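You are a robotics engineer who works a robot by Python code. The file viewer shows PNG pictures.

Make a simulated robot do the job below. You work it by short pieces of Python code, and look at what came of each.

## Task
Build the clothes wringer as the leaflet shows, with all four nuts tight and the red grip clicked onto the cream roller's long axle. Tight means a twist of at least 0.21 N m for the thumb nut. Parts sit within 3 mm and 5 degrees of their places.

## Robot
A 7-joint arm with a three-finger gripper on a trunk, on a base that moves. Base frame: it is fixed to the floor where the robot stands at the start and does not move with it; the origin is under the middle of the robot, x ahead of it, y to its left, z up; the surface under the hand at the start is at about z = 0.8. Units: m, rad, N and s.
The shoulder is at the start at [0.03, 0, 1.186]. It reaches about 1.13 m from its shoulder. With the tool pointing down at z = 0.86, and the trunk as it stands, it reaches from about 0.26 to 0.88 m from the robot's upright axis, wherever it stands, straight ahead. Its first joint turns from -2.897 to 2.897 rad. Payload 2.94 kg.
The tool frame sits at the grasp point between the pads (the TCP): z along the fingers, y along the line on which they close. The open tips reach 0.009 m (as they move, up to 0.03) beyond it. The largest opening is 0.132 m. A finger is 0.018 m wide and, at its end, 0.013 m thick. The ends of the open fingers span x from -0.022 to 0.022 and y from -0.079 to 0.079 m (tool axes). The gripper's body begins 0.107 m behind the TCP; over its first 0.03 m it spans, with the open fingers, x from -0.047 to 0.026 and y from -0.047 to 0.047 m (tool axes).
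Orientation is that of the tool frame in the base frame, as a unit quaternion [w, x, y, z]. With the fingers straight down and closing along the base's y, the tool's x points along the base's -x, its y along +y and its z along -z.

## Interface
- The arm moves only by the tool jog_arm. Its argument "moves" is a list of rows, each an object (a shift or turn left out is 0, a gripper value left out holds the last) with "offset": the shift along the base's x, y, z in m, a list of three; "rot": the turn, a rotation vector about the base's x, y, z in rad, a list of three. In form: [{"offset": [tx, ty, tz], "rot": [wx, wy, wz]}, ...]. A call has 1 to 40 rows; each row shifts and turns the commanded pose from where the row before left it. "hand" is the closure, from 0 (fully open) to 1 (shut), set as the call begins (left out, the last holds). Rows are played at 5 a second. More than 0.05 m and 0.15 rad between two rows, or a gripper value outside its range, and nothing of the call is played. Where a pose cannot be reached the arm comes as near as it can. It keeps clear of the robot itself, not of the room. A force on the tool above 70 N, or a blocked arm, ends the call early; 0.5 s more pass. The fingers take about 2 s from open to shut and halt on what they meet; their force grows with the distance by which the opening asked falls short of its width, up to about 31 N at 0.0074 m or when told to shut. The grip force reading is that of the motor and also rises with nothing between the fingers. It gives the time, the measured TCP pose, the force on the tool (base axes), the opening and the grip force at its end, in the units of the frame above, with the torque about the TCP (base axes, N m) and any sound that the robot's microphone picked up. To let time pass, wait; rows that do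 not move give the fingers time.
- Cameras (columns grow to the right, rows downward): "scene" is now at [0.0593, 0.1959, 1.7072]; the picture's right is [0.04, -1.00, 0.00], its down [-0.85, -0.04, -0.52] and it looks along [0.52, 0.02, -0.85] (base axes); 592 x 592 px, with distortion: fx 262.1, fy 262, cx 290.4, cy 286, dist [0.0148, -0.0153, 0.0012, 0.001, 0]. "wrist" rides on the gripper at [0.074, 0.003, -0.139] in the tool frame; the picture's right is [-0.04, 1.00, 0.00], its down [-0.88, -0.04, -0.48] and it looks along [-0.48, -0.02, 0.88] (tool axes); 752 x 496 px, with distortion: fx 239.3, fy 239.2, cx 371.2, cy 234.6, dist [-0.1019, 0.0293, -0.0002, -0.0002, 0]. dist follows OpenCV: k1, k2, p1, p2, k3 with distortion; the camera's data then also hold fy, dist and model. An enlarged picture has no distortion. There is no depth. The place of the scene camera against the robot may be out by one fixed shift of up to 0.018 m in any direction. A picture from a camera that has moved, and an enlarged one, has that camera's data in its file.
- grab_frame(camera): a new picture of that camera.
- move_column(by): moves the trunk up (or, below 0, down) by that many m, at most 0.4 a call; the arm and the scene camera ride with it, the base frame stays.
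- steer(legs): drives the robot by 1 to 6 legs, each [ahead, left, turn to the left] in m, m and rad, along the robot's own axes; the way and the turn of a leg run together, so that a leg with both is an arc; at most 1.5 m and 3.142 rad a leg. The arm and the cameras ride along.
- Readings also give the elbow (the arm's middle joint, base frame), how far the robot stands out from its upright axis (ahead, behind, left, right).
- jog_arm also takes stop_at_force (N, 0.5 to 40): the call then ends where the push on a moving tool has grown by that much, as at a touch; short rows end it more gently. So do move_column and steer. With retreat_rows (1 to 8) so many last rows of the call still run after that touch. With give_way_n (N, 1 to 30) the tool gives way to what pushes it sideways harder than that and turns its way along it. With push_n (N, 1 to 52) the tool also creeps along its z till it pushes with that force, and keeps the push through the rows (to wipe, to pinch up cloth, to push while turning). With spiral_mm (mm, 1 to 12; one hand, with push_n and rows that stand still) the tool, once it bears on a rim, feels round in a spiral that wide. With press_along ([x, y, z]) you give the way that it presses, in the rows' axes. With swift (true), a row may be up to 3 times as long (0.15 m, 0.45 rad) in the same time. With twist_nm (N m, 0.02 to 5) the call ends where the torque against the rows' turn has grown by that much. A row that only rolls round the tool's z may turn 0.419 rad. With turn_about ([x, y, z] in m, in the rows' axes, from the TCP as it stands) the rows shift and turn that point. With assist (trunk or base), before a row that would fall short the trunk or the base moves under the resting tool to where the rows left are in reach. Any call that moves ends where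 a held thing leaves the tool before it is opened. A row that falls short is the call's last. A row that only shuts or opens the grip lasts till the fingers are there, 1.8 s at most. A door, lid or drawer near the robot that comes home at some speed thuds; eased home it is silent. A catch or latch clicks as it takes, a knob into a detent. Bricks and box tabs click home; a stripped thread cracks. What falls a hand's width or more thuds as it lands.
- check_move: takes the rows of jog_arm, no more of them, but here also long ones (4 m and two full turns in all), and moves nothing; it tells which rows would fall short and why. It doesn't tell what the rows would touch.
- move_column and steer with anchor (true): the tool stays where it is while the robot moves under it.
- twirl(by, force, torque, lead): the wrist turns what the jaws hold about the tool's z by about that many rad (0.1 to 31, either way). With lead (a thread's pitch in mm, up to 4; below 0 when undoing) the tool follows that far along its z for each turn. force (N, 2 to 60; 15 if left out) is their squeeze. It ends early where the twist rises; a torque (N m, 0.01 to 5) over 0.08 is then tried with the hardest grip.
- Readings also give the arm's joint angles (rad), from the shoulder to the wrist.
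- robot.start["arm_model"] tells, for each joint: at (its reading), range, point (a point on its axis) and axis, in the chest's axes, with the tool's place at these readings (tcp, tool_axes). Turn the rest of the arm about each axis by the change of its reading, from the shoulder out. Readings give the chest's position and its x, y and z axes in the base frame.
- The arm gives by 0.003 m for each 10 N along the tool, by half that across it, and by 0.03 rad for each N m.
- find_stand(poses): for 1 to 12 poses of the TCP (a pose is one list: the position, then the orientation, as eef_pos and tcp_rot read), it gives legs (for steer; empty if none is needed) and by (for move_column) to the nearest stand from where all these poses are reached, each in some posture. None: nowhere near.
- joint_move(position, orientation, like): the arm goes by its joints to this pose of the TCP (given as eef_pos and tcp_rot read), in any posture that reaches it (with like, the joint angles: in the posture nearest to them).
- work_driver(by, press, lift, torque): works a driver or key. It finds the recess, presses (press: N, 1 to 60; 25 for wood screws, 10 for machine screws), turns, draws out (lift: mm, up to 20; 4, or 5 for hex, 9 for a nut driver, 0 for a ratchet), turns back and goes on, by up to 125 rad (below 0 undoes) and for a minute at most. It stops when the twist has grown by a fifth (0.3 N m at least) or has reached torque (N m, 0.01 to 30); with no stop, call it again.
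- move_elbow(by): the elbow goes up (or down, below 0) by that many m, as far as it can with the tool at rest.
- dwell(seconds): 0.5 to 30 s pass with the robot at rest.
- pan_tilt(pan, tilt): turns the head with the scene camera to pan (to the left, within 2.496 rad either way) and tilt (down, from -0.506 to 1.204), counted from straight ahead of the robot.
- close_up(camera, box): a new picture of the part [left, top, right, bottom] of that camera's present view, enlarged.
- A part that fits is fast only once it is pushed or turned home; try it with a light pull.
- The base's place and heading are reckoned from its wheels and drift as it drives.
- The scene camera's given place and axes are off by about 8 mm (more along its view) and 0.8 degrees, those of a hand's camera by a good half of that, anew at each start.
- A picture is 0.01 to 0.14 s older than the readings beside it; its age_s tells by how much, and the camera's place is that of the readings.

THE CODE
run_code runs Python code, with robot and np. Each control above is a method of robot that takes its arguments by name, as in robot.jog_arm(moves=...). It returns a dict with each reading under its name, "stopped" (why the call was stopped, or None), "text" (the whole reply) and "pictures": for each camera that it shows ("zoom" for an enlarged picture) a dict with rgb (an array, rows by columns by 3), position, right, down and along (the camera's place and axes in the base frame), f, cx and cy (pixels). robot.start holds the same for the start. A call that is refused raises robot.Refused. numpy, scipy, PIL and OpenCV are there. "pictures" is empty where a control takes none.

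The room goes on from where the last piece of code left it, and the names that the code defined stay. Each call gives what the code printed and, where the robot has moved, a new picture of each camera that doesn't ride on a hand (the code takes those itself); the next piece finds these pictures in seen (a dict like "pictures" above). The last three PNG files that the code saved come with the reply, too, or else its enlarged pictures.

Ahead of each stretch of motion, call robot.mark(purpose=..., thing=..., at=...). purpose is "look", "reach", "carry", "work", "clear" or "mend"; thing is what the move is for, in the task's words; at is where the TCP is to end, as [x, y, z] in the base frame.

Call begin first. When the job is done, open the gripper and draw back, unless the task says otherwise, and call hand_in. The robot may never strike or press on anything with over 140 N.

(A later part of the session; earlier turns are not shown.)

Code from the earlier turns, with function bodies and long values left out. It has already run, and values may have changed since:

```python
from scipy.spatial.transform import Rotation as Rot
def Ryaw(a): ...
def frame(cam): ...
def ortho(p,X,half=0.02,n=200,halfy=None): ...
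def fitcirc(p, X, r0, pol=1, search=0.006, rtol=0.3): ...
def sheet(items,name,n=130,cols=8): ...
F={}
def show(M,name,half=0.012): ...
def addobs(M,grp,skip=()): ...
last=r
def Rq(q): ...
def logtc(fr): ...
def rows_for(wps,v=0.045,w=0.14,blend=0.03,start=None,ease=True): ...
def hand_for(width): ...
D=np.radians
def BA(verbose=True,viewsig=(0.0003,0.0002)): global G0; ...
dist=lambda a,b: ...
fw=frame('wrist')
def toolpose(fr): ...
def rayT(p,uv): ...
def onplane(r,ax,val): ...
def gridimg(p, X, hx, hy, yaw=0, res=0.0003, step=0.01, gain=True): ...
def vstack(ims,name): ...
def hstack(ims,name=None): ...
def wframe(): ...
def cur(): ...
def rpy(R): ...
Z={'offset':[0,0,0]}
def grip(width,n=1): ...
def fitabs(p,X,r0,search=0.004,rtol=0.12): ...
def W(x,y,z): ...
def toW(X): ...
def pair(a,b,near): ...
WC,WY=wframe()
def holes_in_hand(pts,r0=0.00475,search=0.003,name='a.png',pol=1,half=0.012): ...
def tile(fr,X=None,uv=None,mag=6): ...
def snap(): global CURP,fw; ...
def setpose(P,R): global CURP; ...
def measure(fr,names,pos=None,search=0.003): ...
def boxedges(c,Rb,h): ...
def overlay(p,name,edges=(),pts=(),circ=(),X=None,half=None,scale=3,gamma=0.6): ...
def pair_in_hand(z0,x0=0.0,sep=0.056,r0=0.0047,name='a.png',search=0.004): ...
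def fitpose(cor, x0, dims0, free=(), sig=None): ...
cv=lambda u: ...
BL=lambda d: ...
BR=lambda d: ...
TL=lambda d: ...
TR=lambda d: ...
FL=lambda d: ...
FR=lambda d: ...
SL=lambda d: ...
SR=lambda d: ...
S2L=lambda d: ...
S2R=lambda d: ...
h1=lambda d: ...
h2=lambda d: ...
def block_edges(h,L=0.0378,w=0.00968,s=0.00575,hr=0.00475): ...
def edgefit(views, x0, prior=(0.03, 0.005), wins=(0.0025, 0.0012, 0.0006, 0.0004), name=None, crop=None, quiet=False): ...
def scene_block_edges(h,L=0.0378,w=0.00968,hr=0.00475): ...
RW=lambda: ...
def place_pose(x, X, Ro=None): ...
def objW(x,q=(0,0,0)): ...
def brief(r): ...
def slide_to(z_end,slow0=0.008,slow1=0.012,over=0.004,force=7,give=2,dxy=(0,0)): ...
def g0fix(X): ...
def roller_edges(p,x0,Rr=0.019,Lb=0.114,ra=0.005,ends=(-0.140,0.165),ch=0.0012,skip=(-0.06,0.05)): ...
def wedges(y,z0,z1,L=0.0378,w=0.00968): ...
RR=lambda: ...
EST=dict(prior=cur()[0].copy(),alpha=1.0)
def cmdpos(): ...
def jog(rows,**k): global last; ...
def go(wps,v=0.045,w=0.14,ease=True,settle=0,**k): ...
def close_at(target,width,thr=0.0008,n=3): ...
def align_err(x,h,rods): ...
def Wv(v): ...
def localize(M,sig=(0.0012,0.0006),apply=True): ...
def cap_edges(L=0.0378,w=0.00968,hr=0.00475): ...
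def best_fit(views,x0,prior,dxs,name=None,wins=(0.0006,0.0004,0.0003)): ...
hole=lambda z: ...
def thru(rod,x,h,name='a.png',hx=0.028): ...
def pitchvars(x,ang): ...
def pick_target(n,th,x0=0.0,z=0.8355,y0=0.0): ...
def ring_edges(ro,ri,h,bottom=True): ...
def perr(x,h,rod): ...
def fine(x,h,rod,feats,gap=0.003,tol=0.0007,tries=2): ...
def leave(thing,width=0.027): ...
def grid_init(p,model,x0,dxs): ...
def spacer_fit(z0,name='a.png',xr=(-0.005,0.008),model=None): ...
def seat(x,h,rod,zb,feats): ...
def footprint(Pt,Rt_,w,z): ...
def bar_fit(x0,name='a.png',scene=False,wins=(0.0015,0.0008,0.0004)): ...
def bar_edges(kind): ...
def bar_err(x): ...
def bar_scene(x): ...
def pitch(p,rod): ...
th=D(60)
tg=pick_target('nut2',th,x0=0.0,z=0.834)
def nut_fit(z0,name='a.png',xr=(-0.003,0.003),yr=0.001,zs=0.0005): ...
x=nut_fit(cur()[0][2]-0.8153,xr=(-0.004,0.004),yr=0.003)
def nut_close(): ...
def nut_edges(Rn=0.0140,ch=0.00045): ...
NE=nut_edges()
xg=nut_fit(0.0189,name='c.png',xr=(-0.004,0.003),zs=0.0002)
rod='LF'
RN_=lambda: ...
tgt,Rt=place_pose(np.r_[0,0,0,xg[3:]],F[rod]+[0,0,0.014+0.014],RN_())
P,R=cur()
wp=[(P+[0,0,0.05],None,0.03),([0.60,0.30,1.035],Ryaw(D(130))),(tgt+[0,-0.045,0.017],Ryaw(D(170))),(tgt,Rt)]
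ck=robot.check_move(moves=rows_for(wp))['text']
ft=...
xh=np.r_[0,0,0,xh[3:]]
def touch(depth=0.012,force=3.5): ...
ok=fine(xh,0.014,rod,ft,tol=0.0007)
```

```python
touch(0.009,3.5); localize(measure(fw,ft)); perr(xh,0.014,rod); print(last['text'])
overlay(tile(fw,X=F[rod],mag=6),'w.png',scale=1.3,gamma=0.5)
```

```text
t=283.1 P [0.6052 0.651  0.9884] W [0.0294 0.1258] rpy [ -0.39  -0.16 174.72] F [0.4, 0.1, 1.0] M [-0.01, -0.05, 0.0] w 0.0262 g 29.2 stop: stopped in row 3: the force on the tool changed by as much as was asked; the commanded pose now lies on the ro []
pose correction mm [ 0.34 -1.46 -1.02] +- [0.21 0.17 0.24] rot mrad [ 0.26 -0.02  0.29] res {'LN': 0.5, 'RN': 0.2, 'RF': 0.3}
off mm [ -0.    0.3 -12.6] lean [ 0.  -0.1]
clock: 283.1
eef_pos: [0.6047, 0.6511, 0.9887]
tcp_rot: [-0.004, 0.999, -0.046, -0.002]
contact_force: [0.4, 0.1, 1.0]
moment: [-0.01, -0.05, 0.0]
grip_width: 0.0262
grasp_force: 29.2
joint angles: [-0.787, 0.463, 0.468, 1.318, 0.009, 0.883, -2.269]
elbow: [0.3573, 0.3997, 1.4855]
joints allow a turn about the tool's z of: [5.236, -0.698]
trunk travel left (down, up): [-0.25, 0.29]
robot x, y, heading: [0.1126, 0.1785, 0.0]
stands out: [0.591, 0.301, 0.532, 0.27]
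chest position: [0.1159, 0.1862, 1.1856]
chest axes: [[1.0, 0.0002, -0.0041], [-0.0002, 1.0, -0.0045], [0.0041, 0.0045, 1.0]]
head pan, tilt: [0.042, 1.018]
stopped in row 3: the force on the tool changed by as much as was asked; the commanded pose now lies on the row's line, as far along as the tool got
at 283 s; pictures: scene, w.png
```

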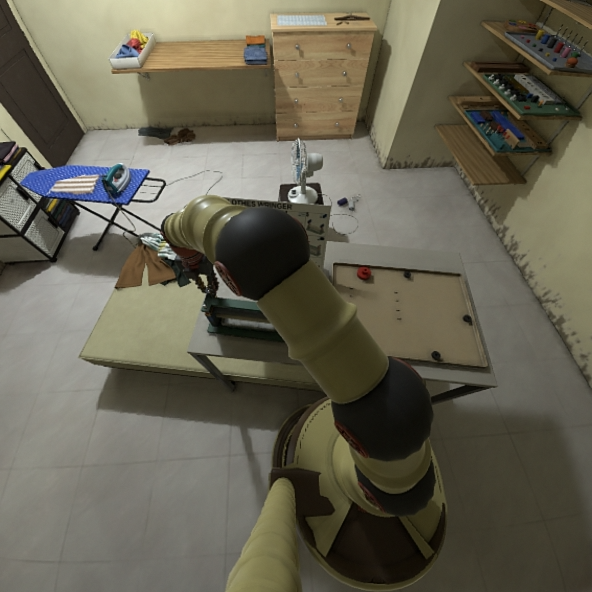

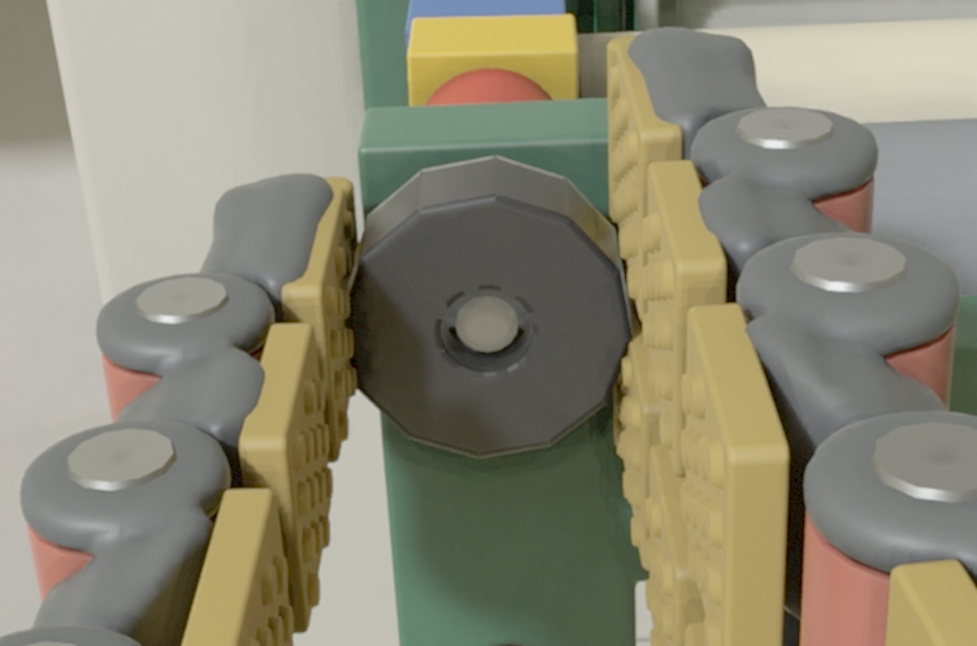

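```python
robot.mark(purpose='work',thing='thumb nut',at=[float(F[rod][0]),float(F[rod][1]),0.982])
def centre_on(rod):
    P,R=cur(); Rt=Ryaw(D(rpy(R)[2])); tg=F[rod]-Rt@np.array([0,-0.0003,0]); d=tg-P; d[2]=0
    rv=Rot.from_matrix(Rt@R.T).as_rotvec()
    jog([Z,{'offset':[float(v) for v in d],'rot':[float(v) for v in rv]}],hand=hand_for(0.035))
    localize(measure(fw,ft)); P,R=cur(); q=R.T@(F[rod]-P); print('rod in tool mm',np.round(q*1e3,2)); return q
def twirl(**k):
    global last
    last=robot.twirl(**k); print(last['text']); snap(); EST['prior']=cur()[0].copy(); EST['alpha']=1.0; print(cur()[0],rpy(cur()[1]))
q=centre_on(rod)
if np.hypot(q[0],q[1]+0.0003)<0.001:
    twirl(by=31,force=15,torque=0.3,lead=1.25)
    overlay(tile(fw,X=F[rod],mag=5),'w.png',scale=1.3,gamma=0.5)
```

```text
t=284.7 P [0.6021 0.6509 0.9878] W [0.0263 0.1254] rpy [  0.12   0.33 174.74] F [0.1, -0.4, 0.0] M [0.02, 0.0, -0.02] w 0.0348 g 0.2 stop:  []
   err mm [-1.6  1.2  0.5]
pose correction mm [ 0.42 -0.93 -0.33] +- [0.21 0.16 0.23] rot mrad [-0.32 -0.02 -0.02] res {'LN': 0.5, 'RN': 0.2, 'RF': 0.1}
rod in tool mm [ 1.05 -0.24 20.42]
at 285 s; pictures: scene, 952_zoom.png, 953_zoom.png, 954_zoom.png
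```

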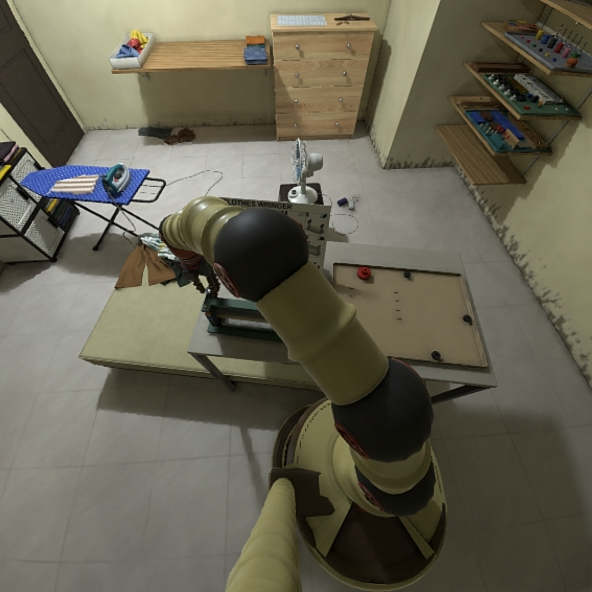

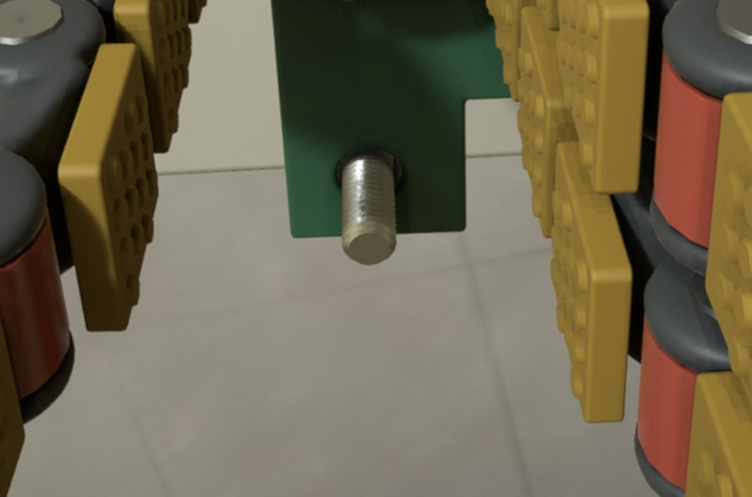

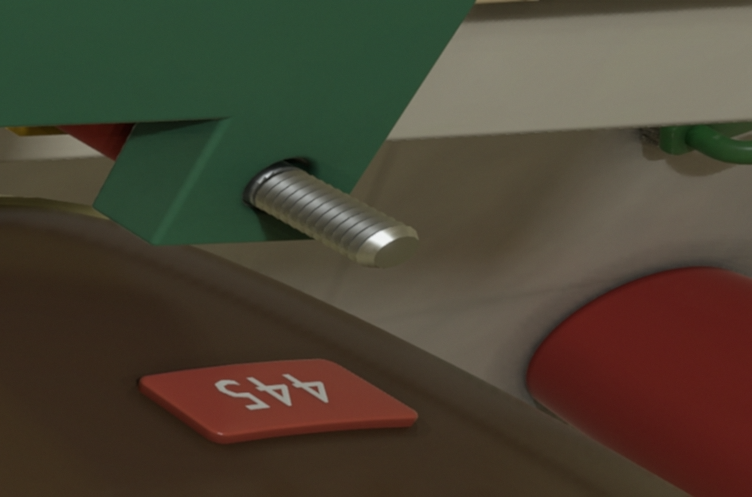

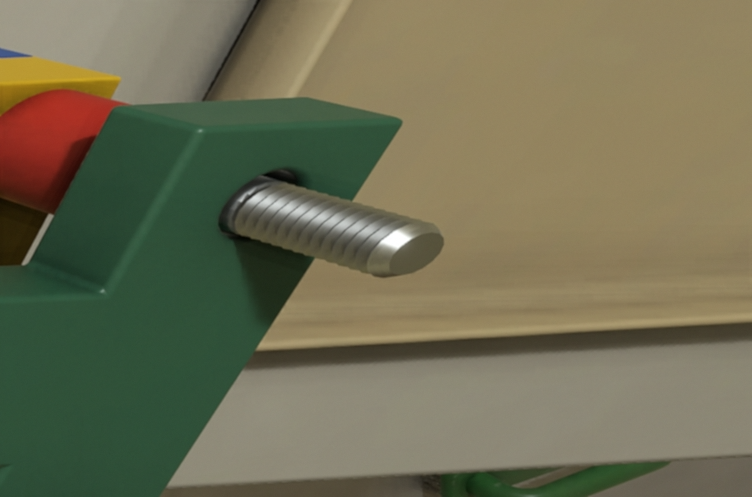

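```python
P,R=cur(); d=R@np.array([q[0]*0.9,0,0]); d[2]=0
jog([{'offset':[float(v) for v in d]}]); localize(measure(fw,ft)); P,R=cur(); q=R.T@(F[rod]-P); print(q*1e3)
twirl(by=31,force=15,torque=0.3,lead=1.25)
overlay(tile(fw,X=F[rod],mag=5),'w.png',scale=1.3,gamma=0.5)
```

```text
t=285.4 P [0.6033 0.6506 0.987 ] W [0.0275 0.1252] rpy [  0.2    0.29 174.78] F [-0.9, 0.6, -0.7] M [-0.01, -0.01, 0.03] w 0.0348 g 0.1 stop:  []
   err mm [-0.4  0.8 -0.5]
pose correction mm [ 0.4  -0.52  0.14] +- [0.21 0.16 0.23] rot mrad [-0.57  0.13  0.08] res {'LN': 0.3, 'RN': 0.4, 'RF': 0.2}
[-0.1152 -0.0099 20.0269]
clock: 345.9
eef_pos: [0.6039, 0.6506, 0.9832]
tcp_rot: [0.003, 0.797, 0.604, 0.001]
contact_force: [0.1, 0.4, 0.5]
mean force: [-0.01, -0.01, 0.17]
moment: [0.03, 0.07, -0.03]
grip_width: 0.0395
grasp_force: 0.0
joint angles: [-0.794, 0.457, 0.487, 1.312, -0.007, 0.876, 2.641]
elbow: [0.3504, 0.3994, 1.4833]
trunk travel left (down, up): [-0.25, 0.29]
robot x, y, heading: [0.1126, 0.1785, 0.0]
stands out: [0.556, 0.301, 0.564, 0.27]
chest position: [0.1158, 0.1863, 1.1856]
chest axes: [[1.0, 0.0002, -0.0041], [-0.0002, 1.0, -0.0046], [0.0041, 0.0046, 1.0]]
head pan, tilt: [0.042, 1.018]
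fingers rolled: 20.595
strokes: 7
[0.6039 0.6502 0.9829] [   0.36   -0.01 -105.63]
at 346 s; pictures: scene, w.png
```

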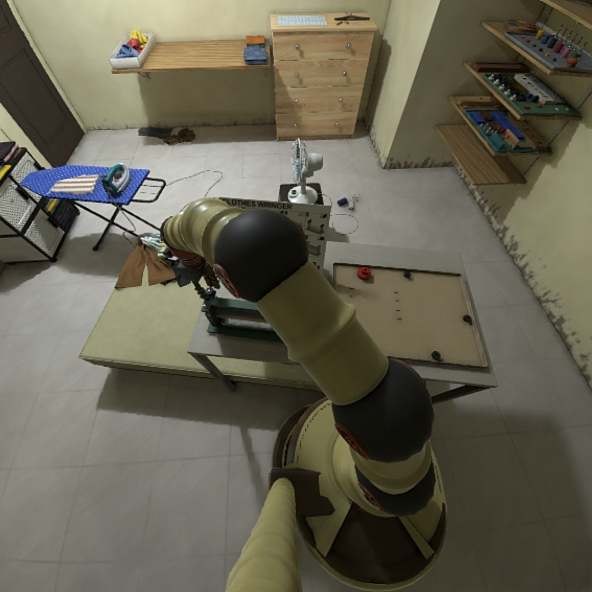

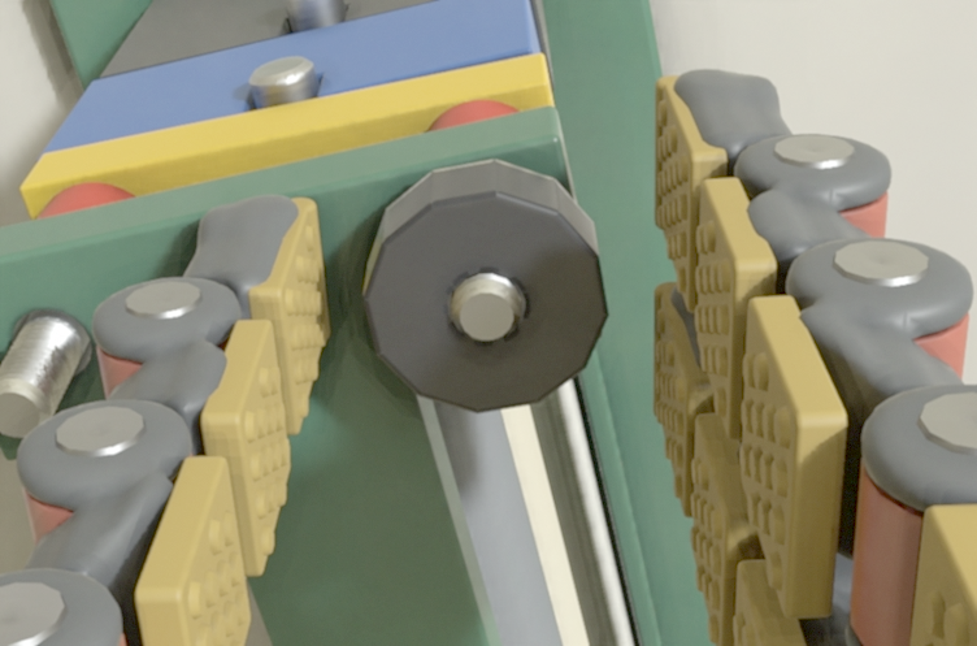

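```python
twirl(by=15,force=15,torque=0.3,lead=1.25)
print({k:v for k,v in last.items() if k not in('text','pictures')})
overlay(tile(fw,X=F[rod],mag=5),'w.png',scale=1.3,gamma=0.5)
```

```text
clock: 379.8
eef_pos: [0.6043, 0.6504, 0.983]
tcp_rot: [-0.002, -0.263, 0.965, 0.0]
contact_force: [-0.2, -0.2, 0.6]
mean force: [-0.74, -0.41, -0.2]
moment: [0.0, -0.02, 0.02]
grip_width: 0.0388
grasp_force: 0.1
joint angles: [-0.791, 0.464, 0.482, 1.307, 0.002, 0.888, 0.258]
elbow: [0.3565, 0.3979, 1.4861]
trunk travel left (down, up): [-0.25, 0.29]
robot x, y, heading: [0.1126, 0.1785, 0.0]
stands out: [0.559, 0.301, 0.535, 0.27]
chest position: [0.1159, 0.1863, 1.1856]
chest axes: [[1.0, 0.0002, -0.0041], [-0.0002, 1.0, -0.0046], [0.0041, 0.0046, 1.0]]
head pan, tilt: [0.042, 1.018]
fingers rolled: 4.503
strokes: 4
stopped: the twist at the wrist rose to the torque asked for
[0.6044 0.6507 0.9829] [ 0.03  0.25 30.54]
{'stopped': 'the twist at the wrist rose to the torque asked for', 'clock': 379.8, 'eef_pos': [0.6043, 0.6504, 0.983], 'tcp_rot': [-0.002, -0.263, 0.965, 0.0], 'contact_force': [-0.2, -0.2, 0.6], 'mean force': [-0.74, -0.41, -0.2], 'moment': [0.0, -0.02, 0.02], 'grip_width': 0.0388, 'grasp_force': 0.1, 'joint angles': [-0.791, 0.464, 0.482, 1.307, 0.002, 0.888, 0.258], 'elbow': [0.3565, 0.3979, 1.4861], 'trunk travel left (down, up)': [-0.25, 0.29], 'robot x, y, heading': [0.1126, 0.1785, 0.0], 'stands out': [0.559, 0.301, 0.535, 0.27], 'chest position': [0.1159, 0.1863, 1.1856], 'chest axes': [[1.0, 0.0002, -0.0041], [-0.0002, 1.0, -0.0046], [0.0041, 0.0046, 1.0]], 'head pan, tilt': [0.042, 1.018], 'fingers rolled': 4.503, 'strokes': 4}
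at 380 s; pictures: scene, w.png
```

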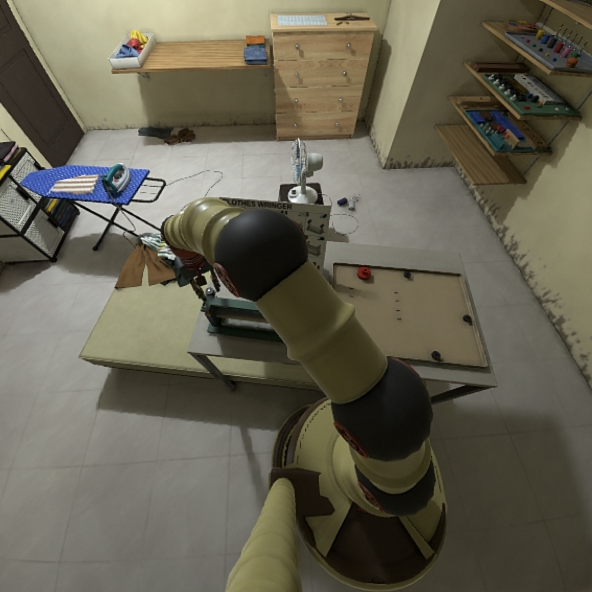

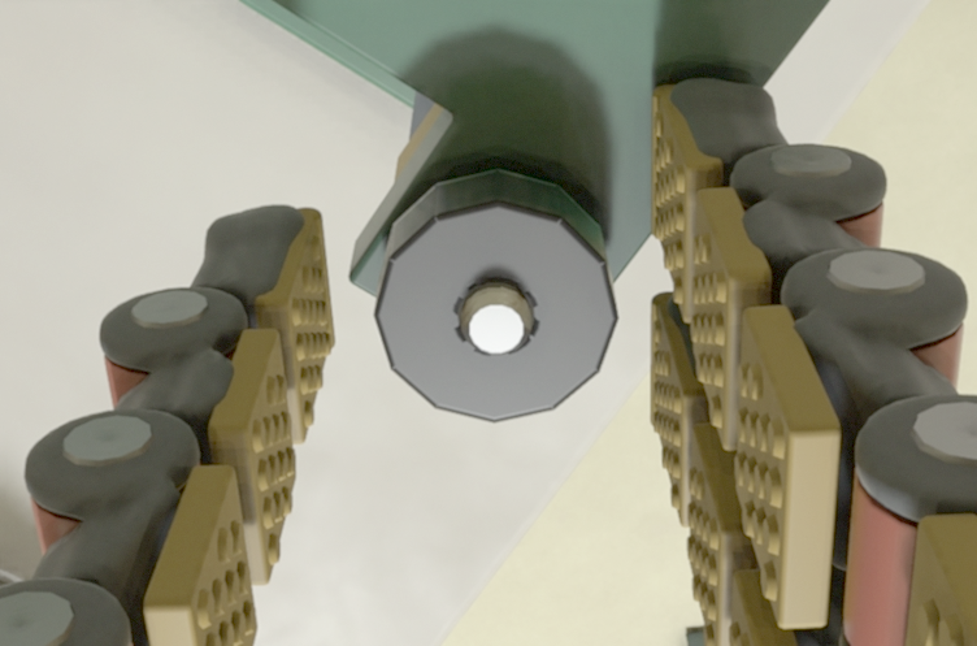

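```python
def nut_fit(z0,name='a.png',xr=(-0.003,0.003),yr=0.001,zs=0.0001):
    P,R=cur(); p=tile(fw,X=P+R@np.array([0,0,z0+0.003]),mag=6)
    x=grid_init(p,NE,[0,0,0,0,0,z0],[np.array([0,0,g,a,b,0]) for a in np.arange(xr[0],xr[1],0.0004) for b in np.arange(-yr,yr+1e-6,0.0004) for g in D([-15,-10,-5,0,5,10])])
    return edgefit([(p,NE)],x,prior=(np.array([0.003,0.006,0.1]),np.array([0.002,0.002,zs])),wins=(0.0005,0.0003),name=name)
def nut_pick(n,th,via):
    tg=pick_target(n,th,x0=0.0,z=0.834,y0=-0.0002); P,R=cur()
    robot.mark(purpose='reach',thing='thumb nut',at=[float(v) for v in tg])
    wp=[([P[0],P[1],1.025],Ryaw(D(rpy(R)[2])))]+via+[([tg[0],tg[1],0.885],Ryaw(th)),([tg[0],tg[1],0.862],None,0.02)]
    ck=robot.check_move(moves=rows_for(wp))['text']
    if not ck.startswith('every'): print(ck); return None
    go(wp,settle=1); M=measure(fw,[k for k in LEFT]); localize(M); print(cur()[0],tg)
    overlay(tile(fw,X=F[n],mag=4),'a.png',footprint(tg,Ryaw(th),last['grip_width'],0.8155),scale=1.2); return tg
LEFT=['nut1','nut3','nut4','grip']
P,R=cur(); robot.mark(purpose='clear',thing='thumb nut',at=[float(P[0]),float(P[1]),1.025])
th=D(162); tg=nut_pick('nut4',th,[([0.63,0.33,1.035],Ryaw(D(85))),([0.78,-0.06,0.93],Ryaw(D(158)))]); print(last['joint angles'])
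```

```text
would fall short: row 19, 20 (row 19: joint 7 at its end (1 is at the shoulder); short by 0.034 m and 0.087 rad; no clear posture reaches the last pose from here; it does with the base 0.1 m ahead and 0.0 to the left; it does with the tool turned by [0.244, -0.087, 0.0] rad about the base axes; with assist the robot looks for a place from which the rows are in reach)
[-0.791, 0.464, 0.482, 1.307, 0.002, 0.888, 0.258]
at 380 s; pictures: scene
```

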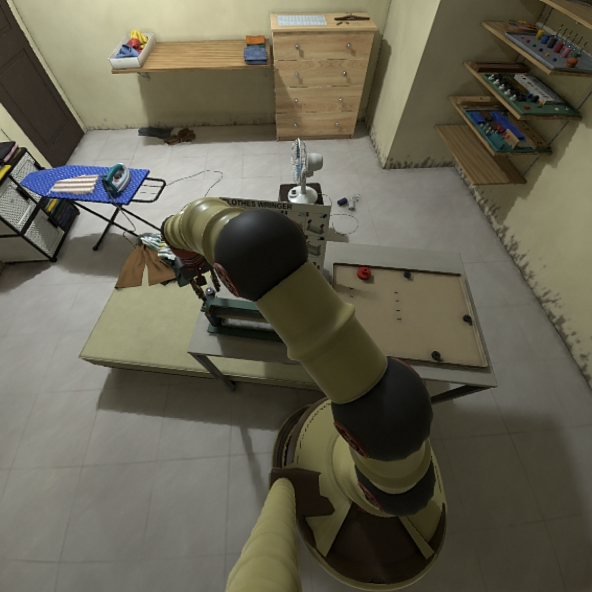

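```python
th=D(10); tg=nut_pick('nut4',th,[([0.63,0.33,1.035],Ryaw(D(22))),([0.78,-0.06,0.93],Ryaw(th))])
```

```text
t=385.3 P [ 0.8    -0.1055  0.8613] W [ 0.2936 -0.6093] rpy [ 0.16 -0.02  9.8 ] F [0.3, 0.3, 0.2] M [0.01, -0.02, 0.03] w 0.0388 g 0.0 stop:  []
   err mm [-1.9  0.7 -0.7]
pose correction mm [ 0.12  0.17 -0.42] +- [0.17 0.16 0.25] rot mrad [-0.01  0.06 -0.64] res {'nut4': 0.4, 'grip': 0.4}
[ 0.8002 -0.1053  0.8609] [ 0.802  -0.1062  0.834 ]
at 385 s; pictures: scene, a.png
```

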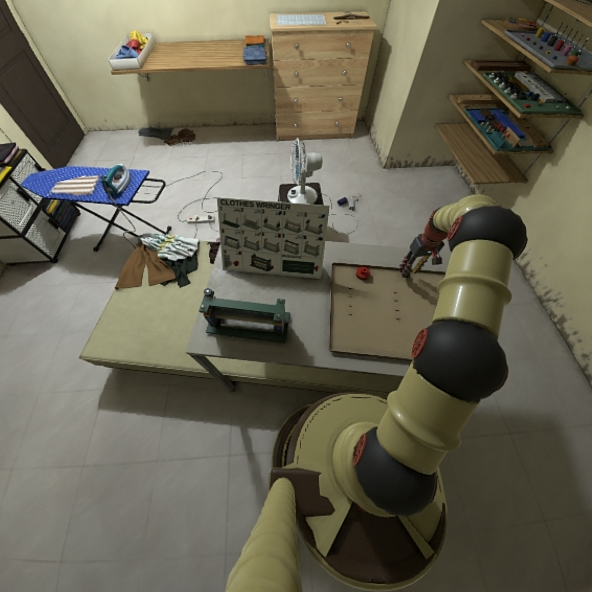

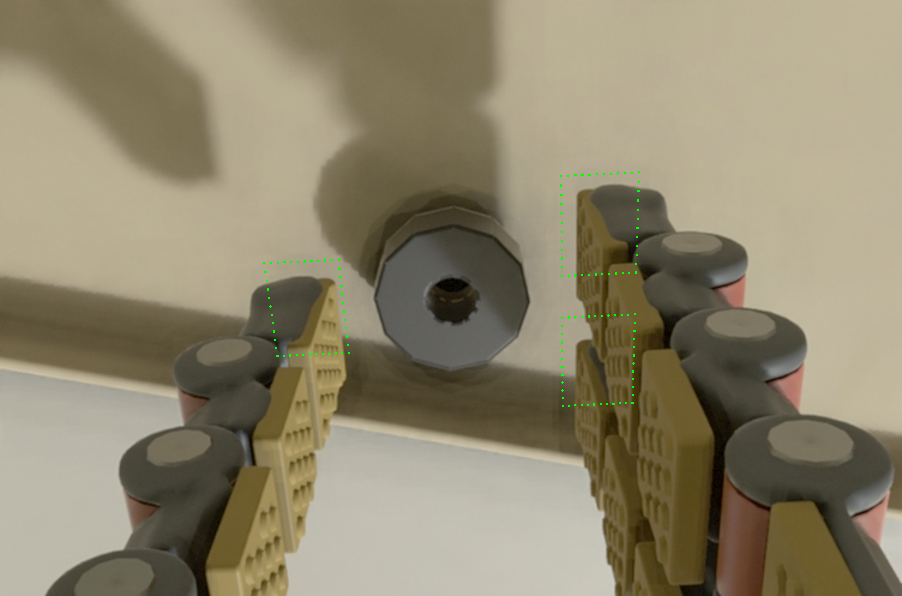

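```python
def nut_grab(tg,th):
    EST['alpha']=0.5
    go([(tg+[0,0,0.012],Ryaw(th),0.01),(tg,None,0.005)],stop_at_force=4,ease=False)
    if last['stopped']: return None
    z0=(cur()[0][2]+tg[2])/2-0.8153
    x=nut_fit(z0,yr=0.0024,name=None); P,R=cur(); d=R@np.array([x[3],x[4]+0.0002,0]); d[2]=0
    rows=([{'offset':[float(v) for v in d*0.85]}] if np.linalg.norm(d)>0.0007 else [])+[Z]*4
    jog(rows,hand=hand_for(0.016)); z0=(2*z0+cur()[0][2]-0.8153)/3
    return np.r_[0,0,0,nut_fit(z0,name='c.png')[3:]]
def nut_carry(xg,rod,via,ft):
    tgt,Rt=place_pose(xg,F[rod]+[0,0,0.014+0.014],RW()); P,R=cur()
    robot.mark(purpose='carry',thing='thumb nut',at=[float(tgt[0]),float(tgt[1]),0.988])
    go([(P+[0,0,0.05],None,0.03)]+via+[(tgt+[0.004,-0.045,0.019],Rt),(tgt,Rt)])
    M=measure(fw,ft); show(M,'b.png'); localize(M)
    xh=np.r_[0,0,0,nut_fit(xg[5],name='d.png')[3:]]; perr(xh,0.014,rod); return xh
xg=nut_grab(tg,th); LEFT.remove('nut4')
rod='RN'; ft=['RF','LN','LF']
xh=nut_carry(xg,rod,[([0.62,0.20,1.02],Ryaw(D(0)))],ft)
```

```text
t=386.7 P [ 0.8019 -0.1053  0.8349] W [ 0.2955 -0.609 ] rpy [-0.08  0.2  10.31] F [-0.6, -0.1, 1.4] M [0.05, 0.01, 0.06] w 0.0388 g 0.3 stop:  []
   err mm [-0.1  0.9  0.9]
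in hand: rot deg [-0.06  1.93  4.45] t mm [-0.32 -0.6  19.11] n [72] median res mm 0.026
t=388.5 P [ 0.8017 -0.1058  0.8349] W [ 0.2954 -0.6095] rpy [-0.17 -0.21 10.22] F [0.2, 0.0, -0.3] M [0.02, 0.01, -0.01] w 0.026 g 28.1 stop:  ['mean force: [-0.03, -0.02, 0.05]']
   err mm [-0.2 -0.3  0.3]
in hand: rot deg [-0.   -1.91  4.63] t mm [ 0.66  0.56 19.3 ] n [72] median res mm 0.036
t=393.1 P [0.526 0.406 1.012] W [-0.0268 -0.1255] rpy [-0.16  0.12 -5.43] F [0.6, 0.1, 0.7] M [-0.02, 0.0, 0.03] w 0.026 g 28.1 stop:  []
   err mm [ 0.5 -0.3 -2.1]
pose correction mm [0.57 0.02 0.09] +- [0.2  0.17 0.24] rot mrad [-0.24 -0.24  0.05] res {'RF': 0.2, 'LN': 0.2, 'LF': 0.2}
in hand: rot deg [0.   0.47 4.85] t mm [ 0.27  0.52 18.46] n [72] median res mm 0.014
off mm [ 1.4 -0.3 12.8] lean [0. 0.]
at 393 s; pictures: scene, c.png, b.png, d.png
```

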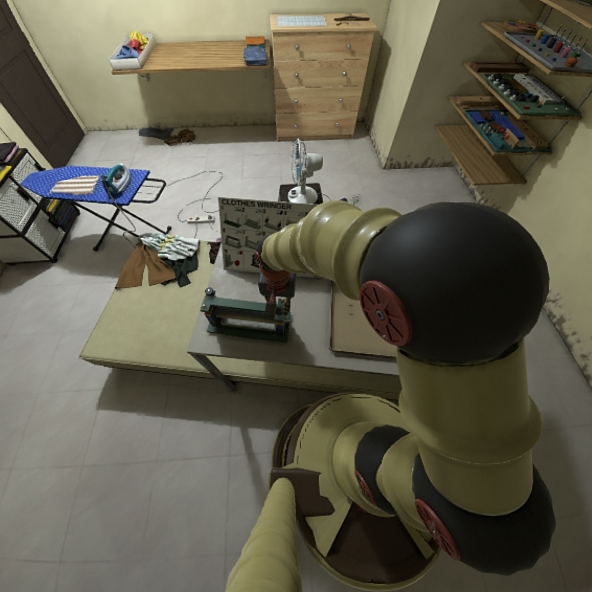

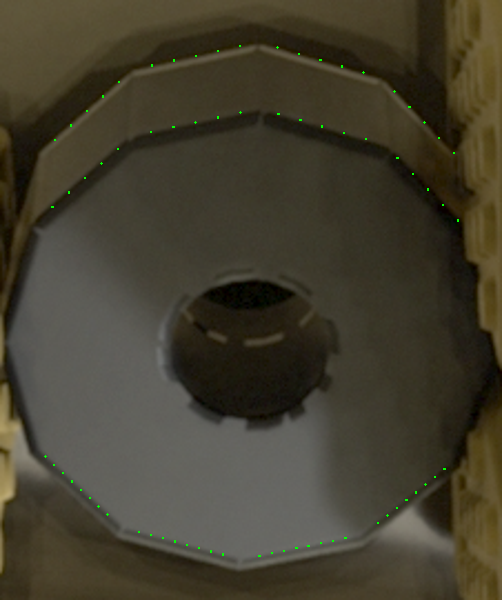

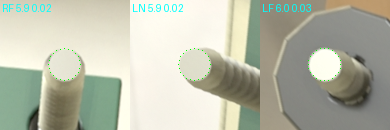

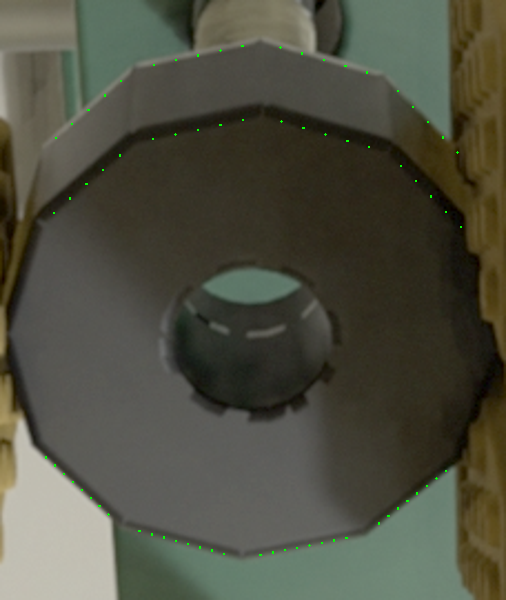

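```python
def nut_on(xh,rod,ft):
    if not fine(xh,0.014,rod,ft,tol=0.0007): print('not lined up'); return False
    touch(0.020,4); localize(measure(fw,ft)); e=perr(xh,0.014,rod)
    P,R=cur(); q=R.T@(F[rod]-P); print('rod in tool mm',np.round(q*1e3,2)); return e[2]<-0.0105
def twirl(**k):
    global last
    last=robot.twirl(**k); snap(); EST['prior']=cur()[0].copy(); EST['alpha']=1.0
    print({k:last.get(k) for k in('clock','fingers rolled','strokes','stopped','mean force','grip_width')},cur()[0],rpy(cur()[1]),[l for l in last['text'].split('\n') if 'sound' in l or 'heard' in l or 'crack' in l])
def nut_run(rod):
    robot.mark(purpose='work',thing='thumb nut',at=[float(F[rod][0]),float(F[rod][1]),0.982]); tot=0
    for i in range(3):
        twirl(by=31 if i==0 else 12,force=15,torque=0.3,lead=1.25); tot+=last['fingers rolled']
        if last['stopped'] or tot>31: break
    print('total',tot); overlay(tile(fw,X=F[rod],mag=5),'w.png',scale=1.2,gamma=0.5)
if nut_on(xh,rod,ft):
    P,R=cur(); q=R.T@(F[rod]-P)
    if np.hypot(q[0],q[1]+0.0003)<0.0011: nut_run(rod)
```

```text
t=394.6 P [0.5246 0.4057 1.0033] W [-0.0281 -0.126 ] rpy [-0.2   0.1  -5.42] F [-0.5, -0.1, -0.1] M [0.02, 0.04, 0.0] w 0.026 g 28.1 stop:  []
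   err mm [ 0.2 -1.  -0.4]
pose correction mm [ 1.08  0.2  -0.3 ] +- [0.21 0.17 0.25] rot mrad [-0.46 -0.19 -0.33] res {'RF': 0.4, 'LN': 0.3, 'LF': 0.2}
off mm [ 0.6 -0.6  3.7] lean [0.  0.1]
t=394.8 P [0.5245 0.4057 1.0033] W [-0.0282 -0.1259] rpy [-0.27  0.1  -5.43] F [-0.4, -0.2, 0.0] M [0.0, 0.0, 0.02] w 0.026 g 28.8 stop:  []
   err mm [-0.3 -1.   0.8]
pose correction mm [ 1.01  0.09 -0.15] +- [0.21 0.16 0.24] rot mrad [-0.02 -0.37 -0.68] res {'RF': 0.3, 'LN': 0.4, 'LF': 0.5}
off mm [ 0.4 -0.7  3.9] lean [0.  0.1]
t=395.3 P [0.5246 0.4065 1.003 ] W [-0.0282 -0.1251] rpy [-0.28  0.08 -5.4 ] F [-0.5, 0.2, 0.6] M [0.05, 0.01, 0.0] w 0.026 g 27.9 stop:  []
   err mm [-0.4 -0.2  0.9]
pose correction mm [ 0.13  0.28 -0.69] +- [0.21 0.17 0.25] rot mrad [-0.01  0.03 -0.66] res {'RF': 0.5, 'LN': 0.2, 'LF': 0.2}
off mm [-0.4  0.2  3. ] lean [0.  0.1]
t=397.6 P [0.5243 0.4061 0.9869] W [-0.0285 -0.1255] rpy [-0.25  0.08 -5.27] F [0.8, 0.1, -1.4] M [0.07, -0.01, 0.0] w 0.026 g 28.5 stop: stopped in row 9: the force on the tool changed by as much as was asked; the commanded pose now lies on the ro []
pose correction mm [1.11 0.29 0.18] +- [0.23 0.17 0.25] rot mrad [ 0.89 -0.33 -1.53] res {'RF': 0.4, 'LN': 0.5, 'LF': 0.5}
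off mm [  0.3  -0.  -12.2] lean [0. 0.]
rod in tool mm [ 0.54  0.51 20.23]
{'clock': 455.7, 'fingers rolled': 17.628, 'strokes': 7, 'stopped': None, 'mean force': [-0.32, 0.3, -0.46], 'grip_width': 0.0393} [0.5236 0.4067 0.984 ] [   0.17    0.72 -116.64] []
{'clock': 498.8, 'fingers rolled': 7.645, 'strokes': 5, 'stopped': 'the twist at the wrist rose to the torque asked for', 'mean force': [0.26, 0.24, -0.17], 'grip_width': 0.0394} [0.5252 0.4072 0.9819] [-0.   -0.36 27.27] []
total 25.273
at 499 s; pictures: scene, w.png
```

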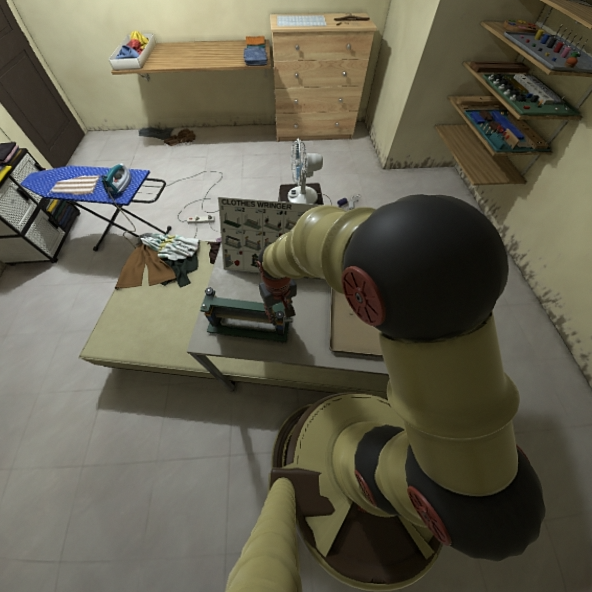

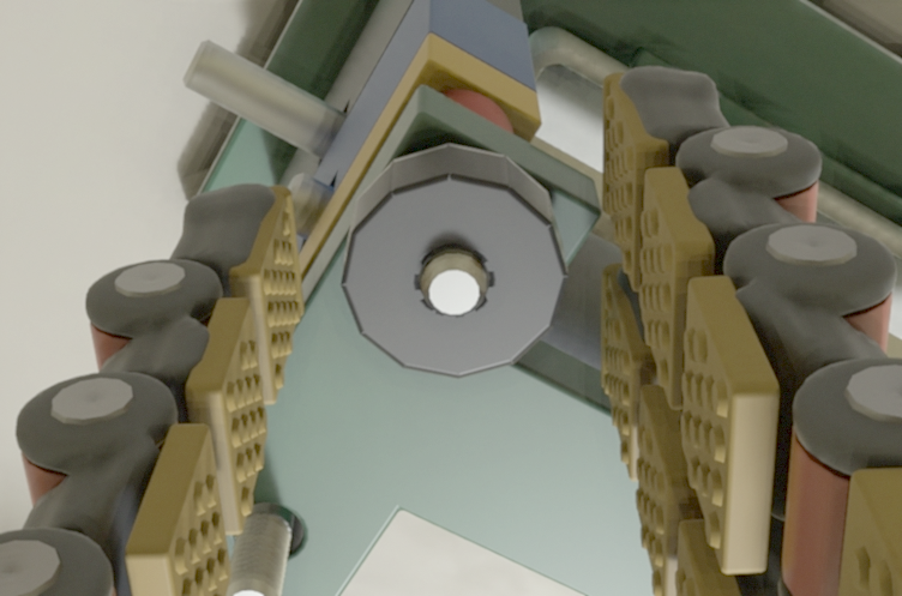

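```python
P,R=cur(); robot.mark(purpose='clear',thing='thumb nut',at=[float(P[0]),float(P[1]),1.025])
th=D(68.5); tg=nut_pick('nut3',th,[([0.55,0.2,1.015],Ryaw(D(40))),([0.605,-0.23,0.93],Ryaw(th))])
```

```text
t=504.3 P [ 0.6099 -0.2945  0.8617] W [ 0.1219 -0.8152] rpy [-0.13 -0.39 68.25] F [0.4, 1.1, 0.1] M [-0.03, 0.0, 0.03] w 0.0394 g 0.1 stop:  []
   err mm [ 0.3 -0.5 -0.3]
no fix
[ 0.6099 -0.2945  0.8617] [ 0.6096 -0.294   0.834 ]
at 504 s; pictures: scene, a.png
```

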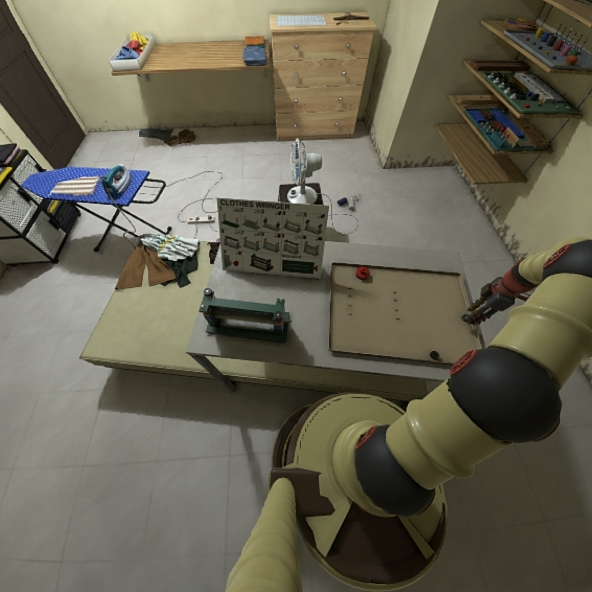

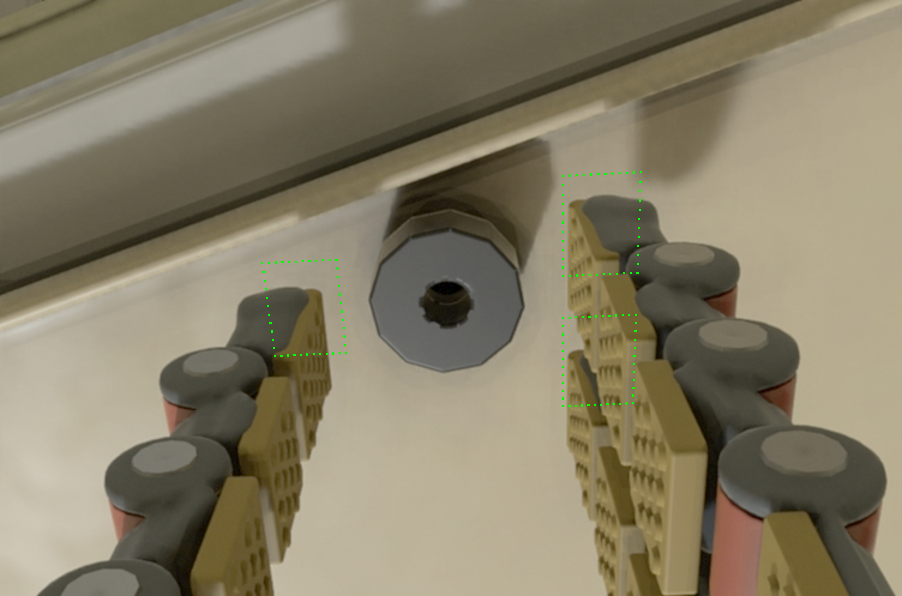

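```python
xg=nut_grab(tg,th); LEFT.remove('nut3')
rod='LN'; ft=['LF','RN','RF']
if xg is not None: xh=nut_carry(xg,rod,[([0.565,0.28,1.04],Ryaw(D(22)))],ft)
```

```text
t=506.1 P [ 0.6094 -0.2951  0.8347] W [ 0.1215 -0.8158] rpy [ 0.25  0.23 68.8 ] F [-0.9, -0.5, -0.6] M [0.01, 0.0, 0.01] w 0.0394 g 0.0 stop:  []
   err mm [-0.1 -1.1  0.7]
in hand: rot deg [0.02 1.48 5.56] t mm [ 0.43 -0.53 17.07] n [72] median res mm 0.027
t=507.9 P [ 0.6092 -0.295   0.8344] W [ 0.1213 -0.8157] rpy [ 0.3   0.21 68.8 ] F [0.6, 0.3, 0.2] M [-0.01, 0.0, 0.05] w 0.0262 g 28.6 stop:  ['mean force: [-0.14, 0.04, 0.14]']
   err mm [-0.2 -0.2 -0.1]
in hand: rot deg [-0.87  0.48  6.17] t mm [-0.8  -0.16 19.04] n [70] median res mm 0.023
t=513.4 P [0.5456 0.6575 1.0142] W [-0.0306  0.1267] rpy [-0.15 -0.15 -5.43] F [0.0, -0.1, -0.4] M [-0.01, -0.01, -0.01] w 0.0262 g 28.8 stop:  []
   err mm [-1.7  2.   0.2]
pose correction mm [ 0.75 -1.03 -0.39] +- [0.22 0.18 0.26] rot mrad [0.18 0.04 0.78] res {'LF': 0.6, 'RN': 0.2, 'RF': 0.5}
in hand: rot deg [ 0.08 -0.11  6.2 ] t mm [-0.52 -0.31 17.88] n [72] median res mm 0.045
off mm [-1.2  0.6 15. ] lean [-0.  0.]
at 513 s; pictures: scene, c.png, b.png, d.png
```

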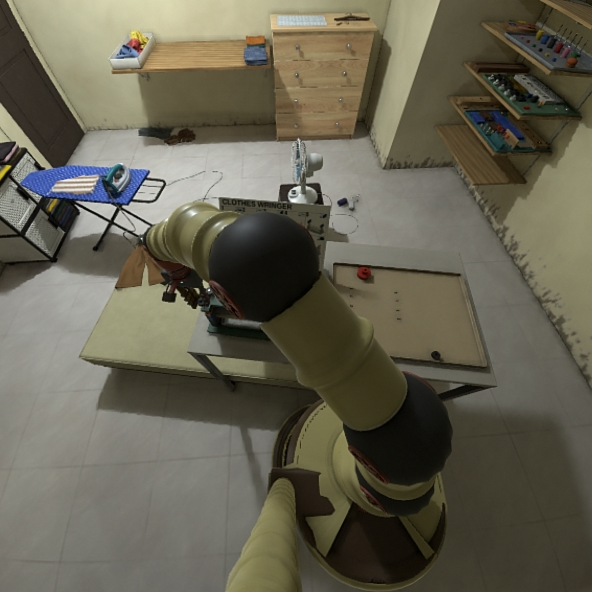

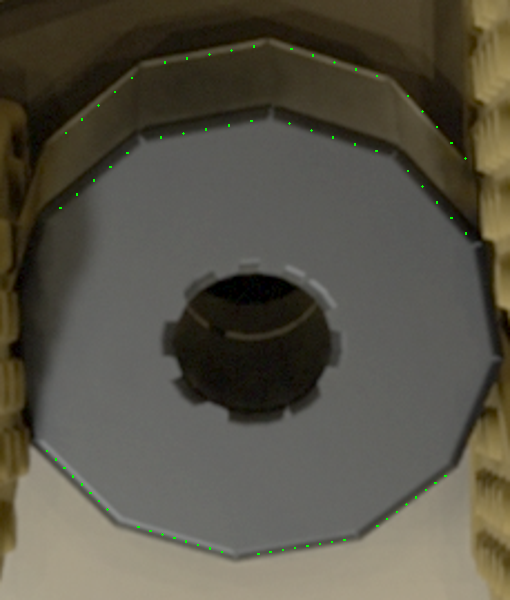

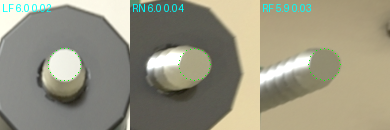

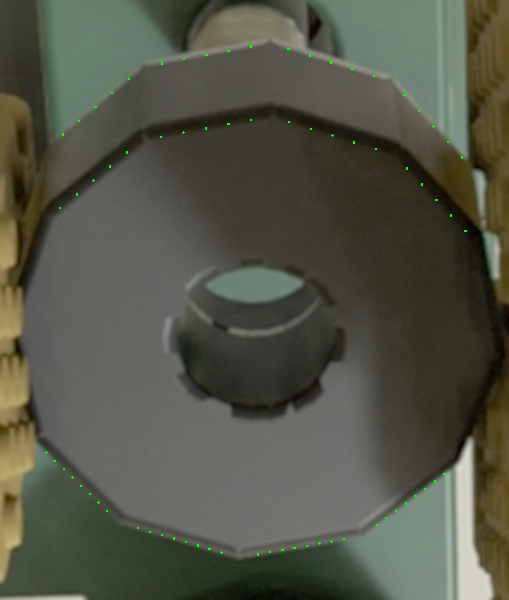

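```python
xh=np.r_[0,0,0,-0.0008,-0.00027,0.0186]
def nut_on(xh,rod,ft):
    if not fine(xh,0.014,rod,ft,tol=0.00085): print('not lined up'); return False
    touch(0.020,4); localize(measure(fw,ft)); e=perr(xh,0.014,rod)
    P,R=cur(); q=R.T@(F[rod]-P); print('rod in tool mm',np.round(q*1e3,2)); return e[2]<-0.0105
if nut_on(xh,rod,ft):
    P,R=cur(); q=R.T@(F[rod]-P)
    if np.hypot(q[0],q[1]+0.0002)<0.0012: nut_run(rod)
```

```text
t=514.9 P [0.5468 0.6563 1.0013] W [-0.0293  0.1257] rpy [-0.04 -0.05 -5.43] F [-0.5, 0.9, -0.5] M [-0.02, -0.01, 0.0] w 0.0262 g 28.4 stop:  []
   err mm [-1.1  1.3 -1.4]
pose correction mm [ 1.01 -1.05  0.4 ] +- [0.22 0.17 0.25] rot mrad [-0.07 -0.2   0.18] res {'LF': 0.5, 'RN': 0.1, 'RF': 0.2}
off mm [ 0.6 -0.3  2.1] lean [-0.  0.]
t=516.0 P [0.5471 0.6548 0.9989] W [-0.0288  0.1241] rpy [-0.03 -0.03 -5.52] F [-0.1, 0.3, -0.1] M [0.07, 0.0, -0.01] w 0.0262 g 28.6 stop: stopped in row 3: the force on the tool changed by as much as was asked; the commanded pose now lies on the ro []
pose correction mm [ 1.23 -0.29  0.31] +- [0.23 0.16 0.25] rot mrad [-0.32  0.1   1.15] res {'LF': 0.2, 'RN': 0.4, 'RF': 0.6}
off mm [ 1.2 -1.1 -0.3] lean [-0.  0.]
rod in tool mm [ 0.38  0.81 32.25]
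at 516 s; pictures: scene, 1045_zoom.png, 1046_zoom.png, 1047_zoom.png
```

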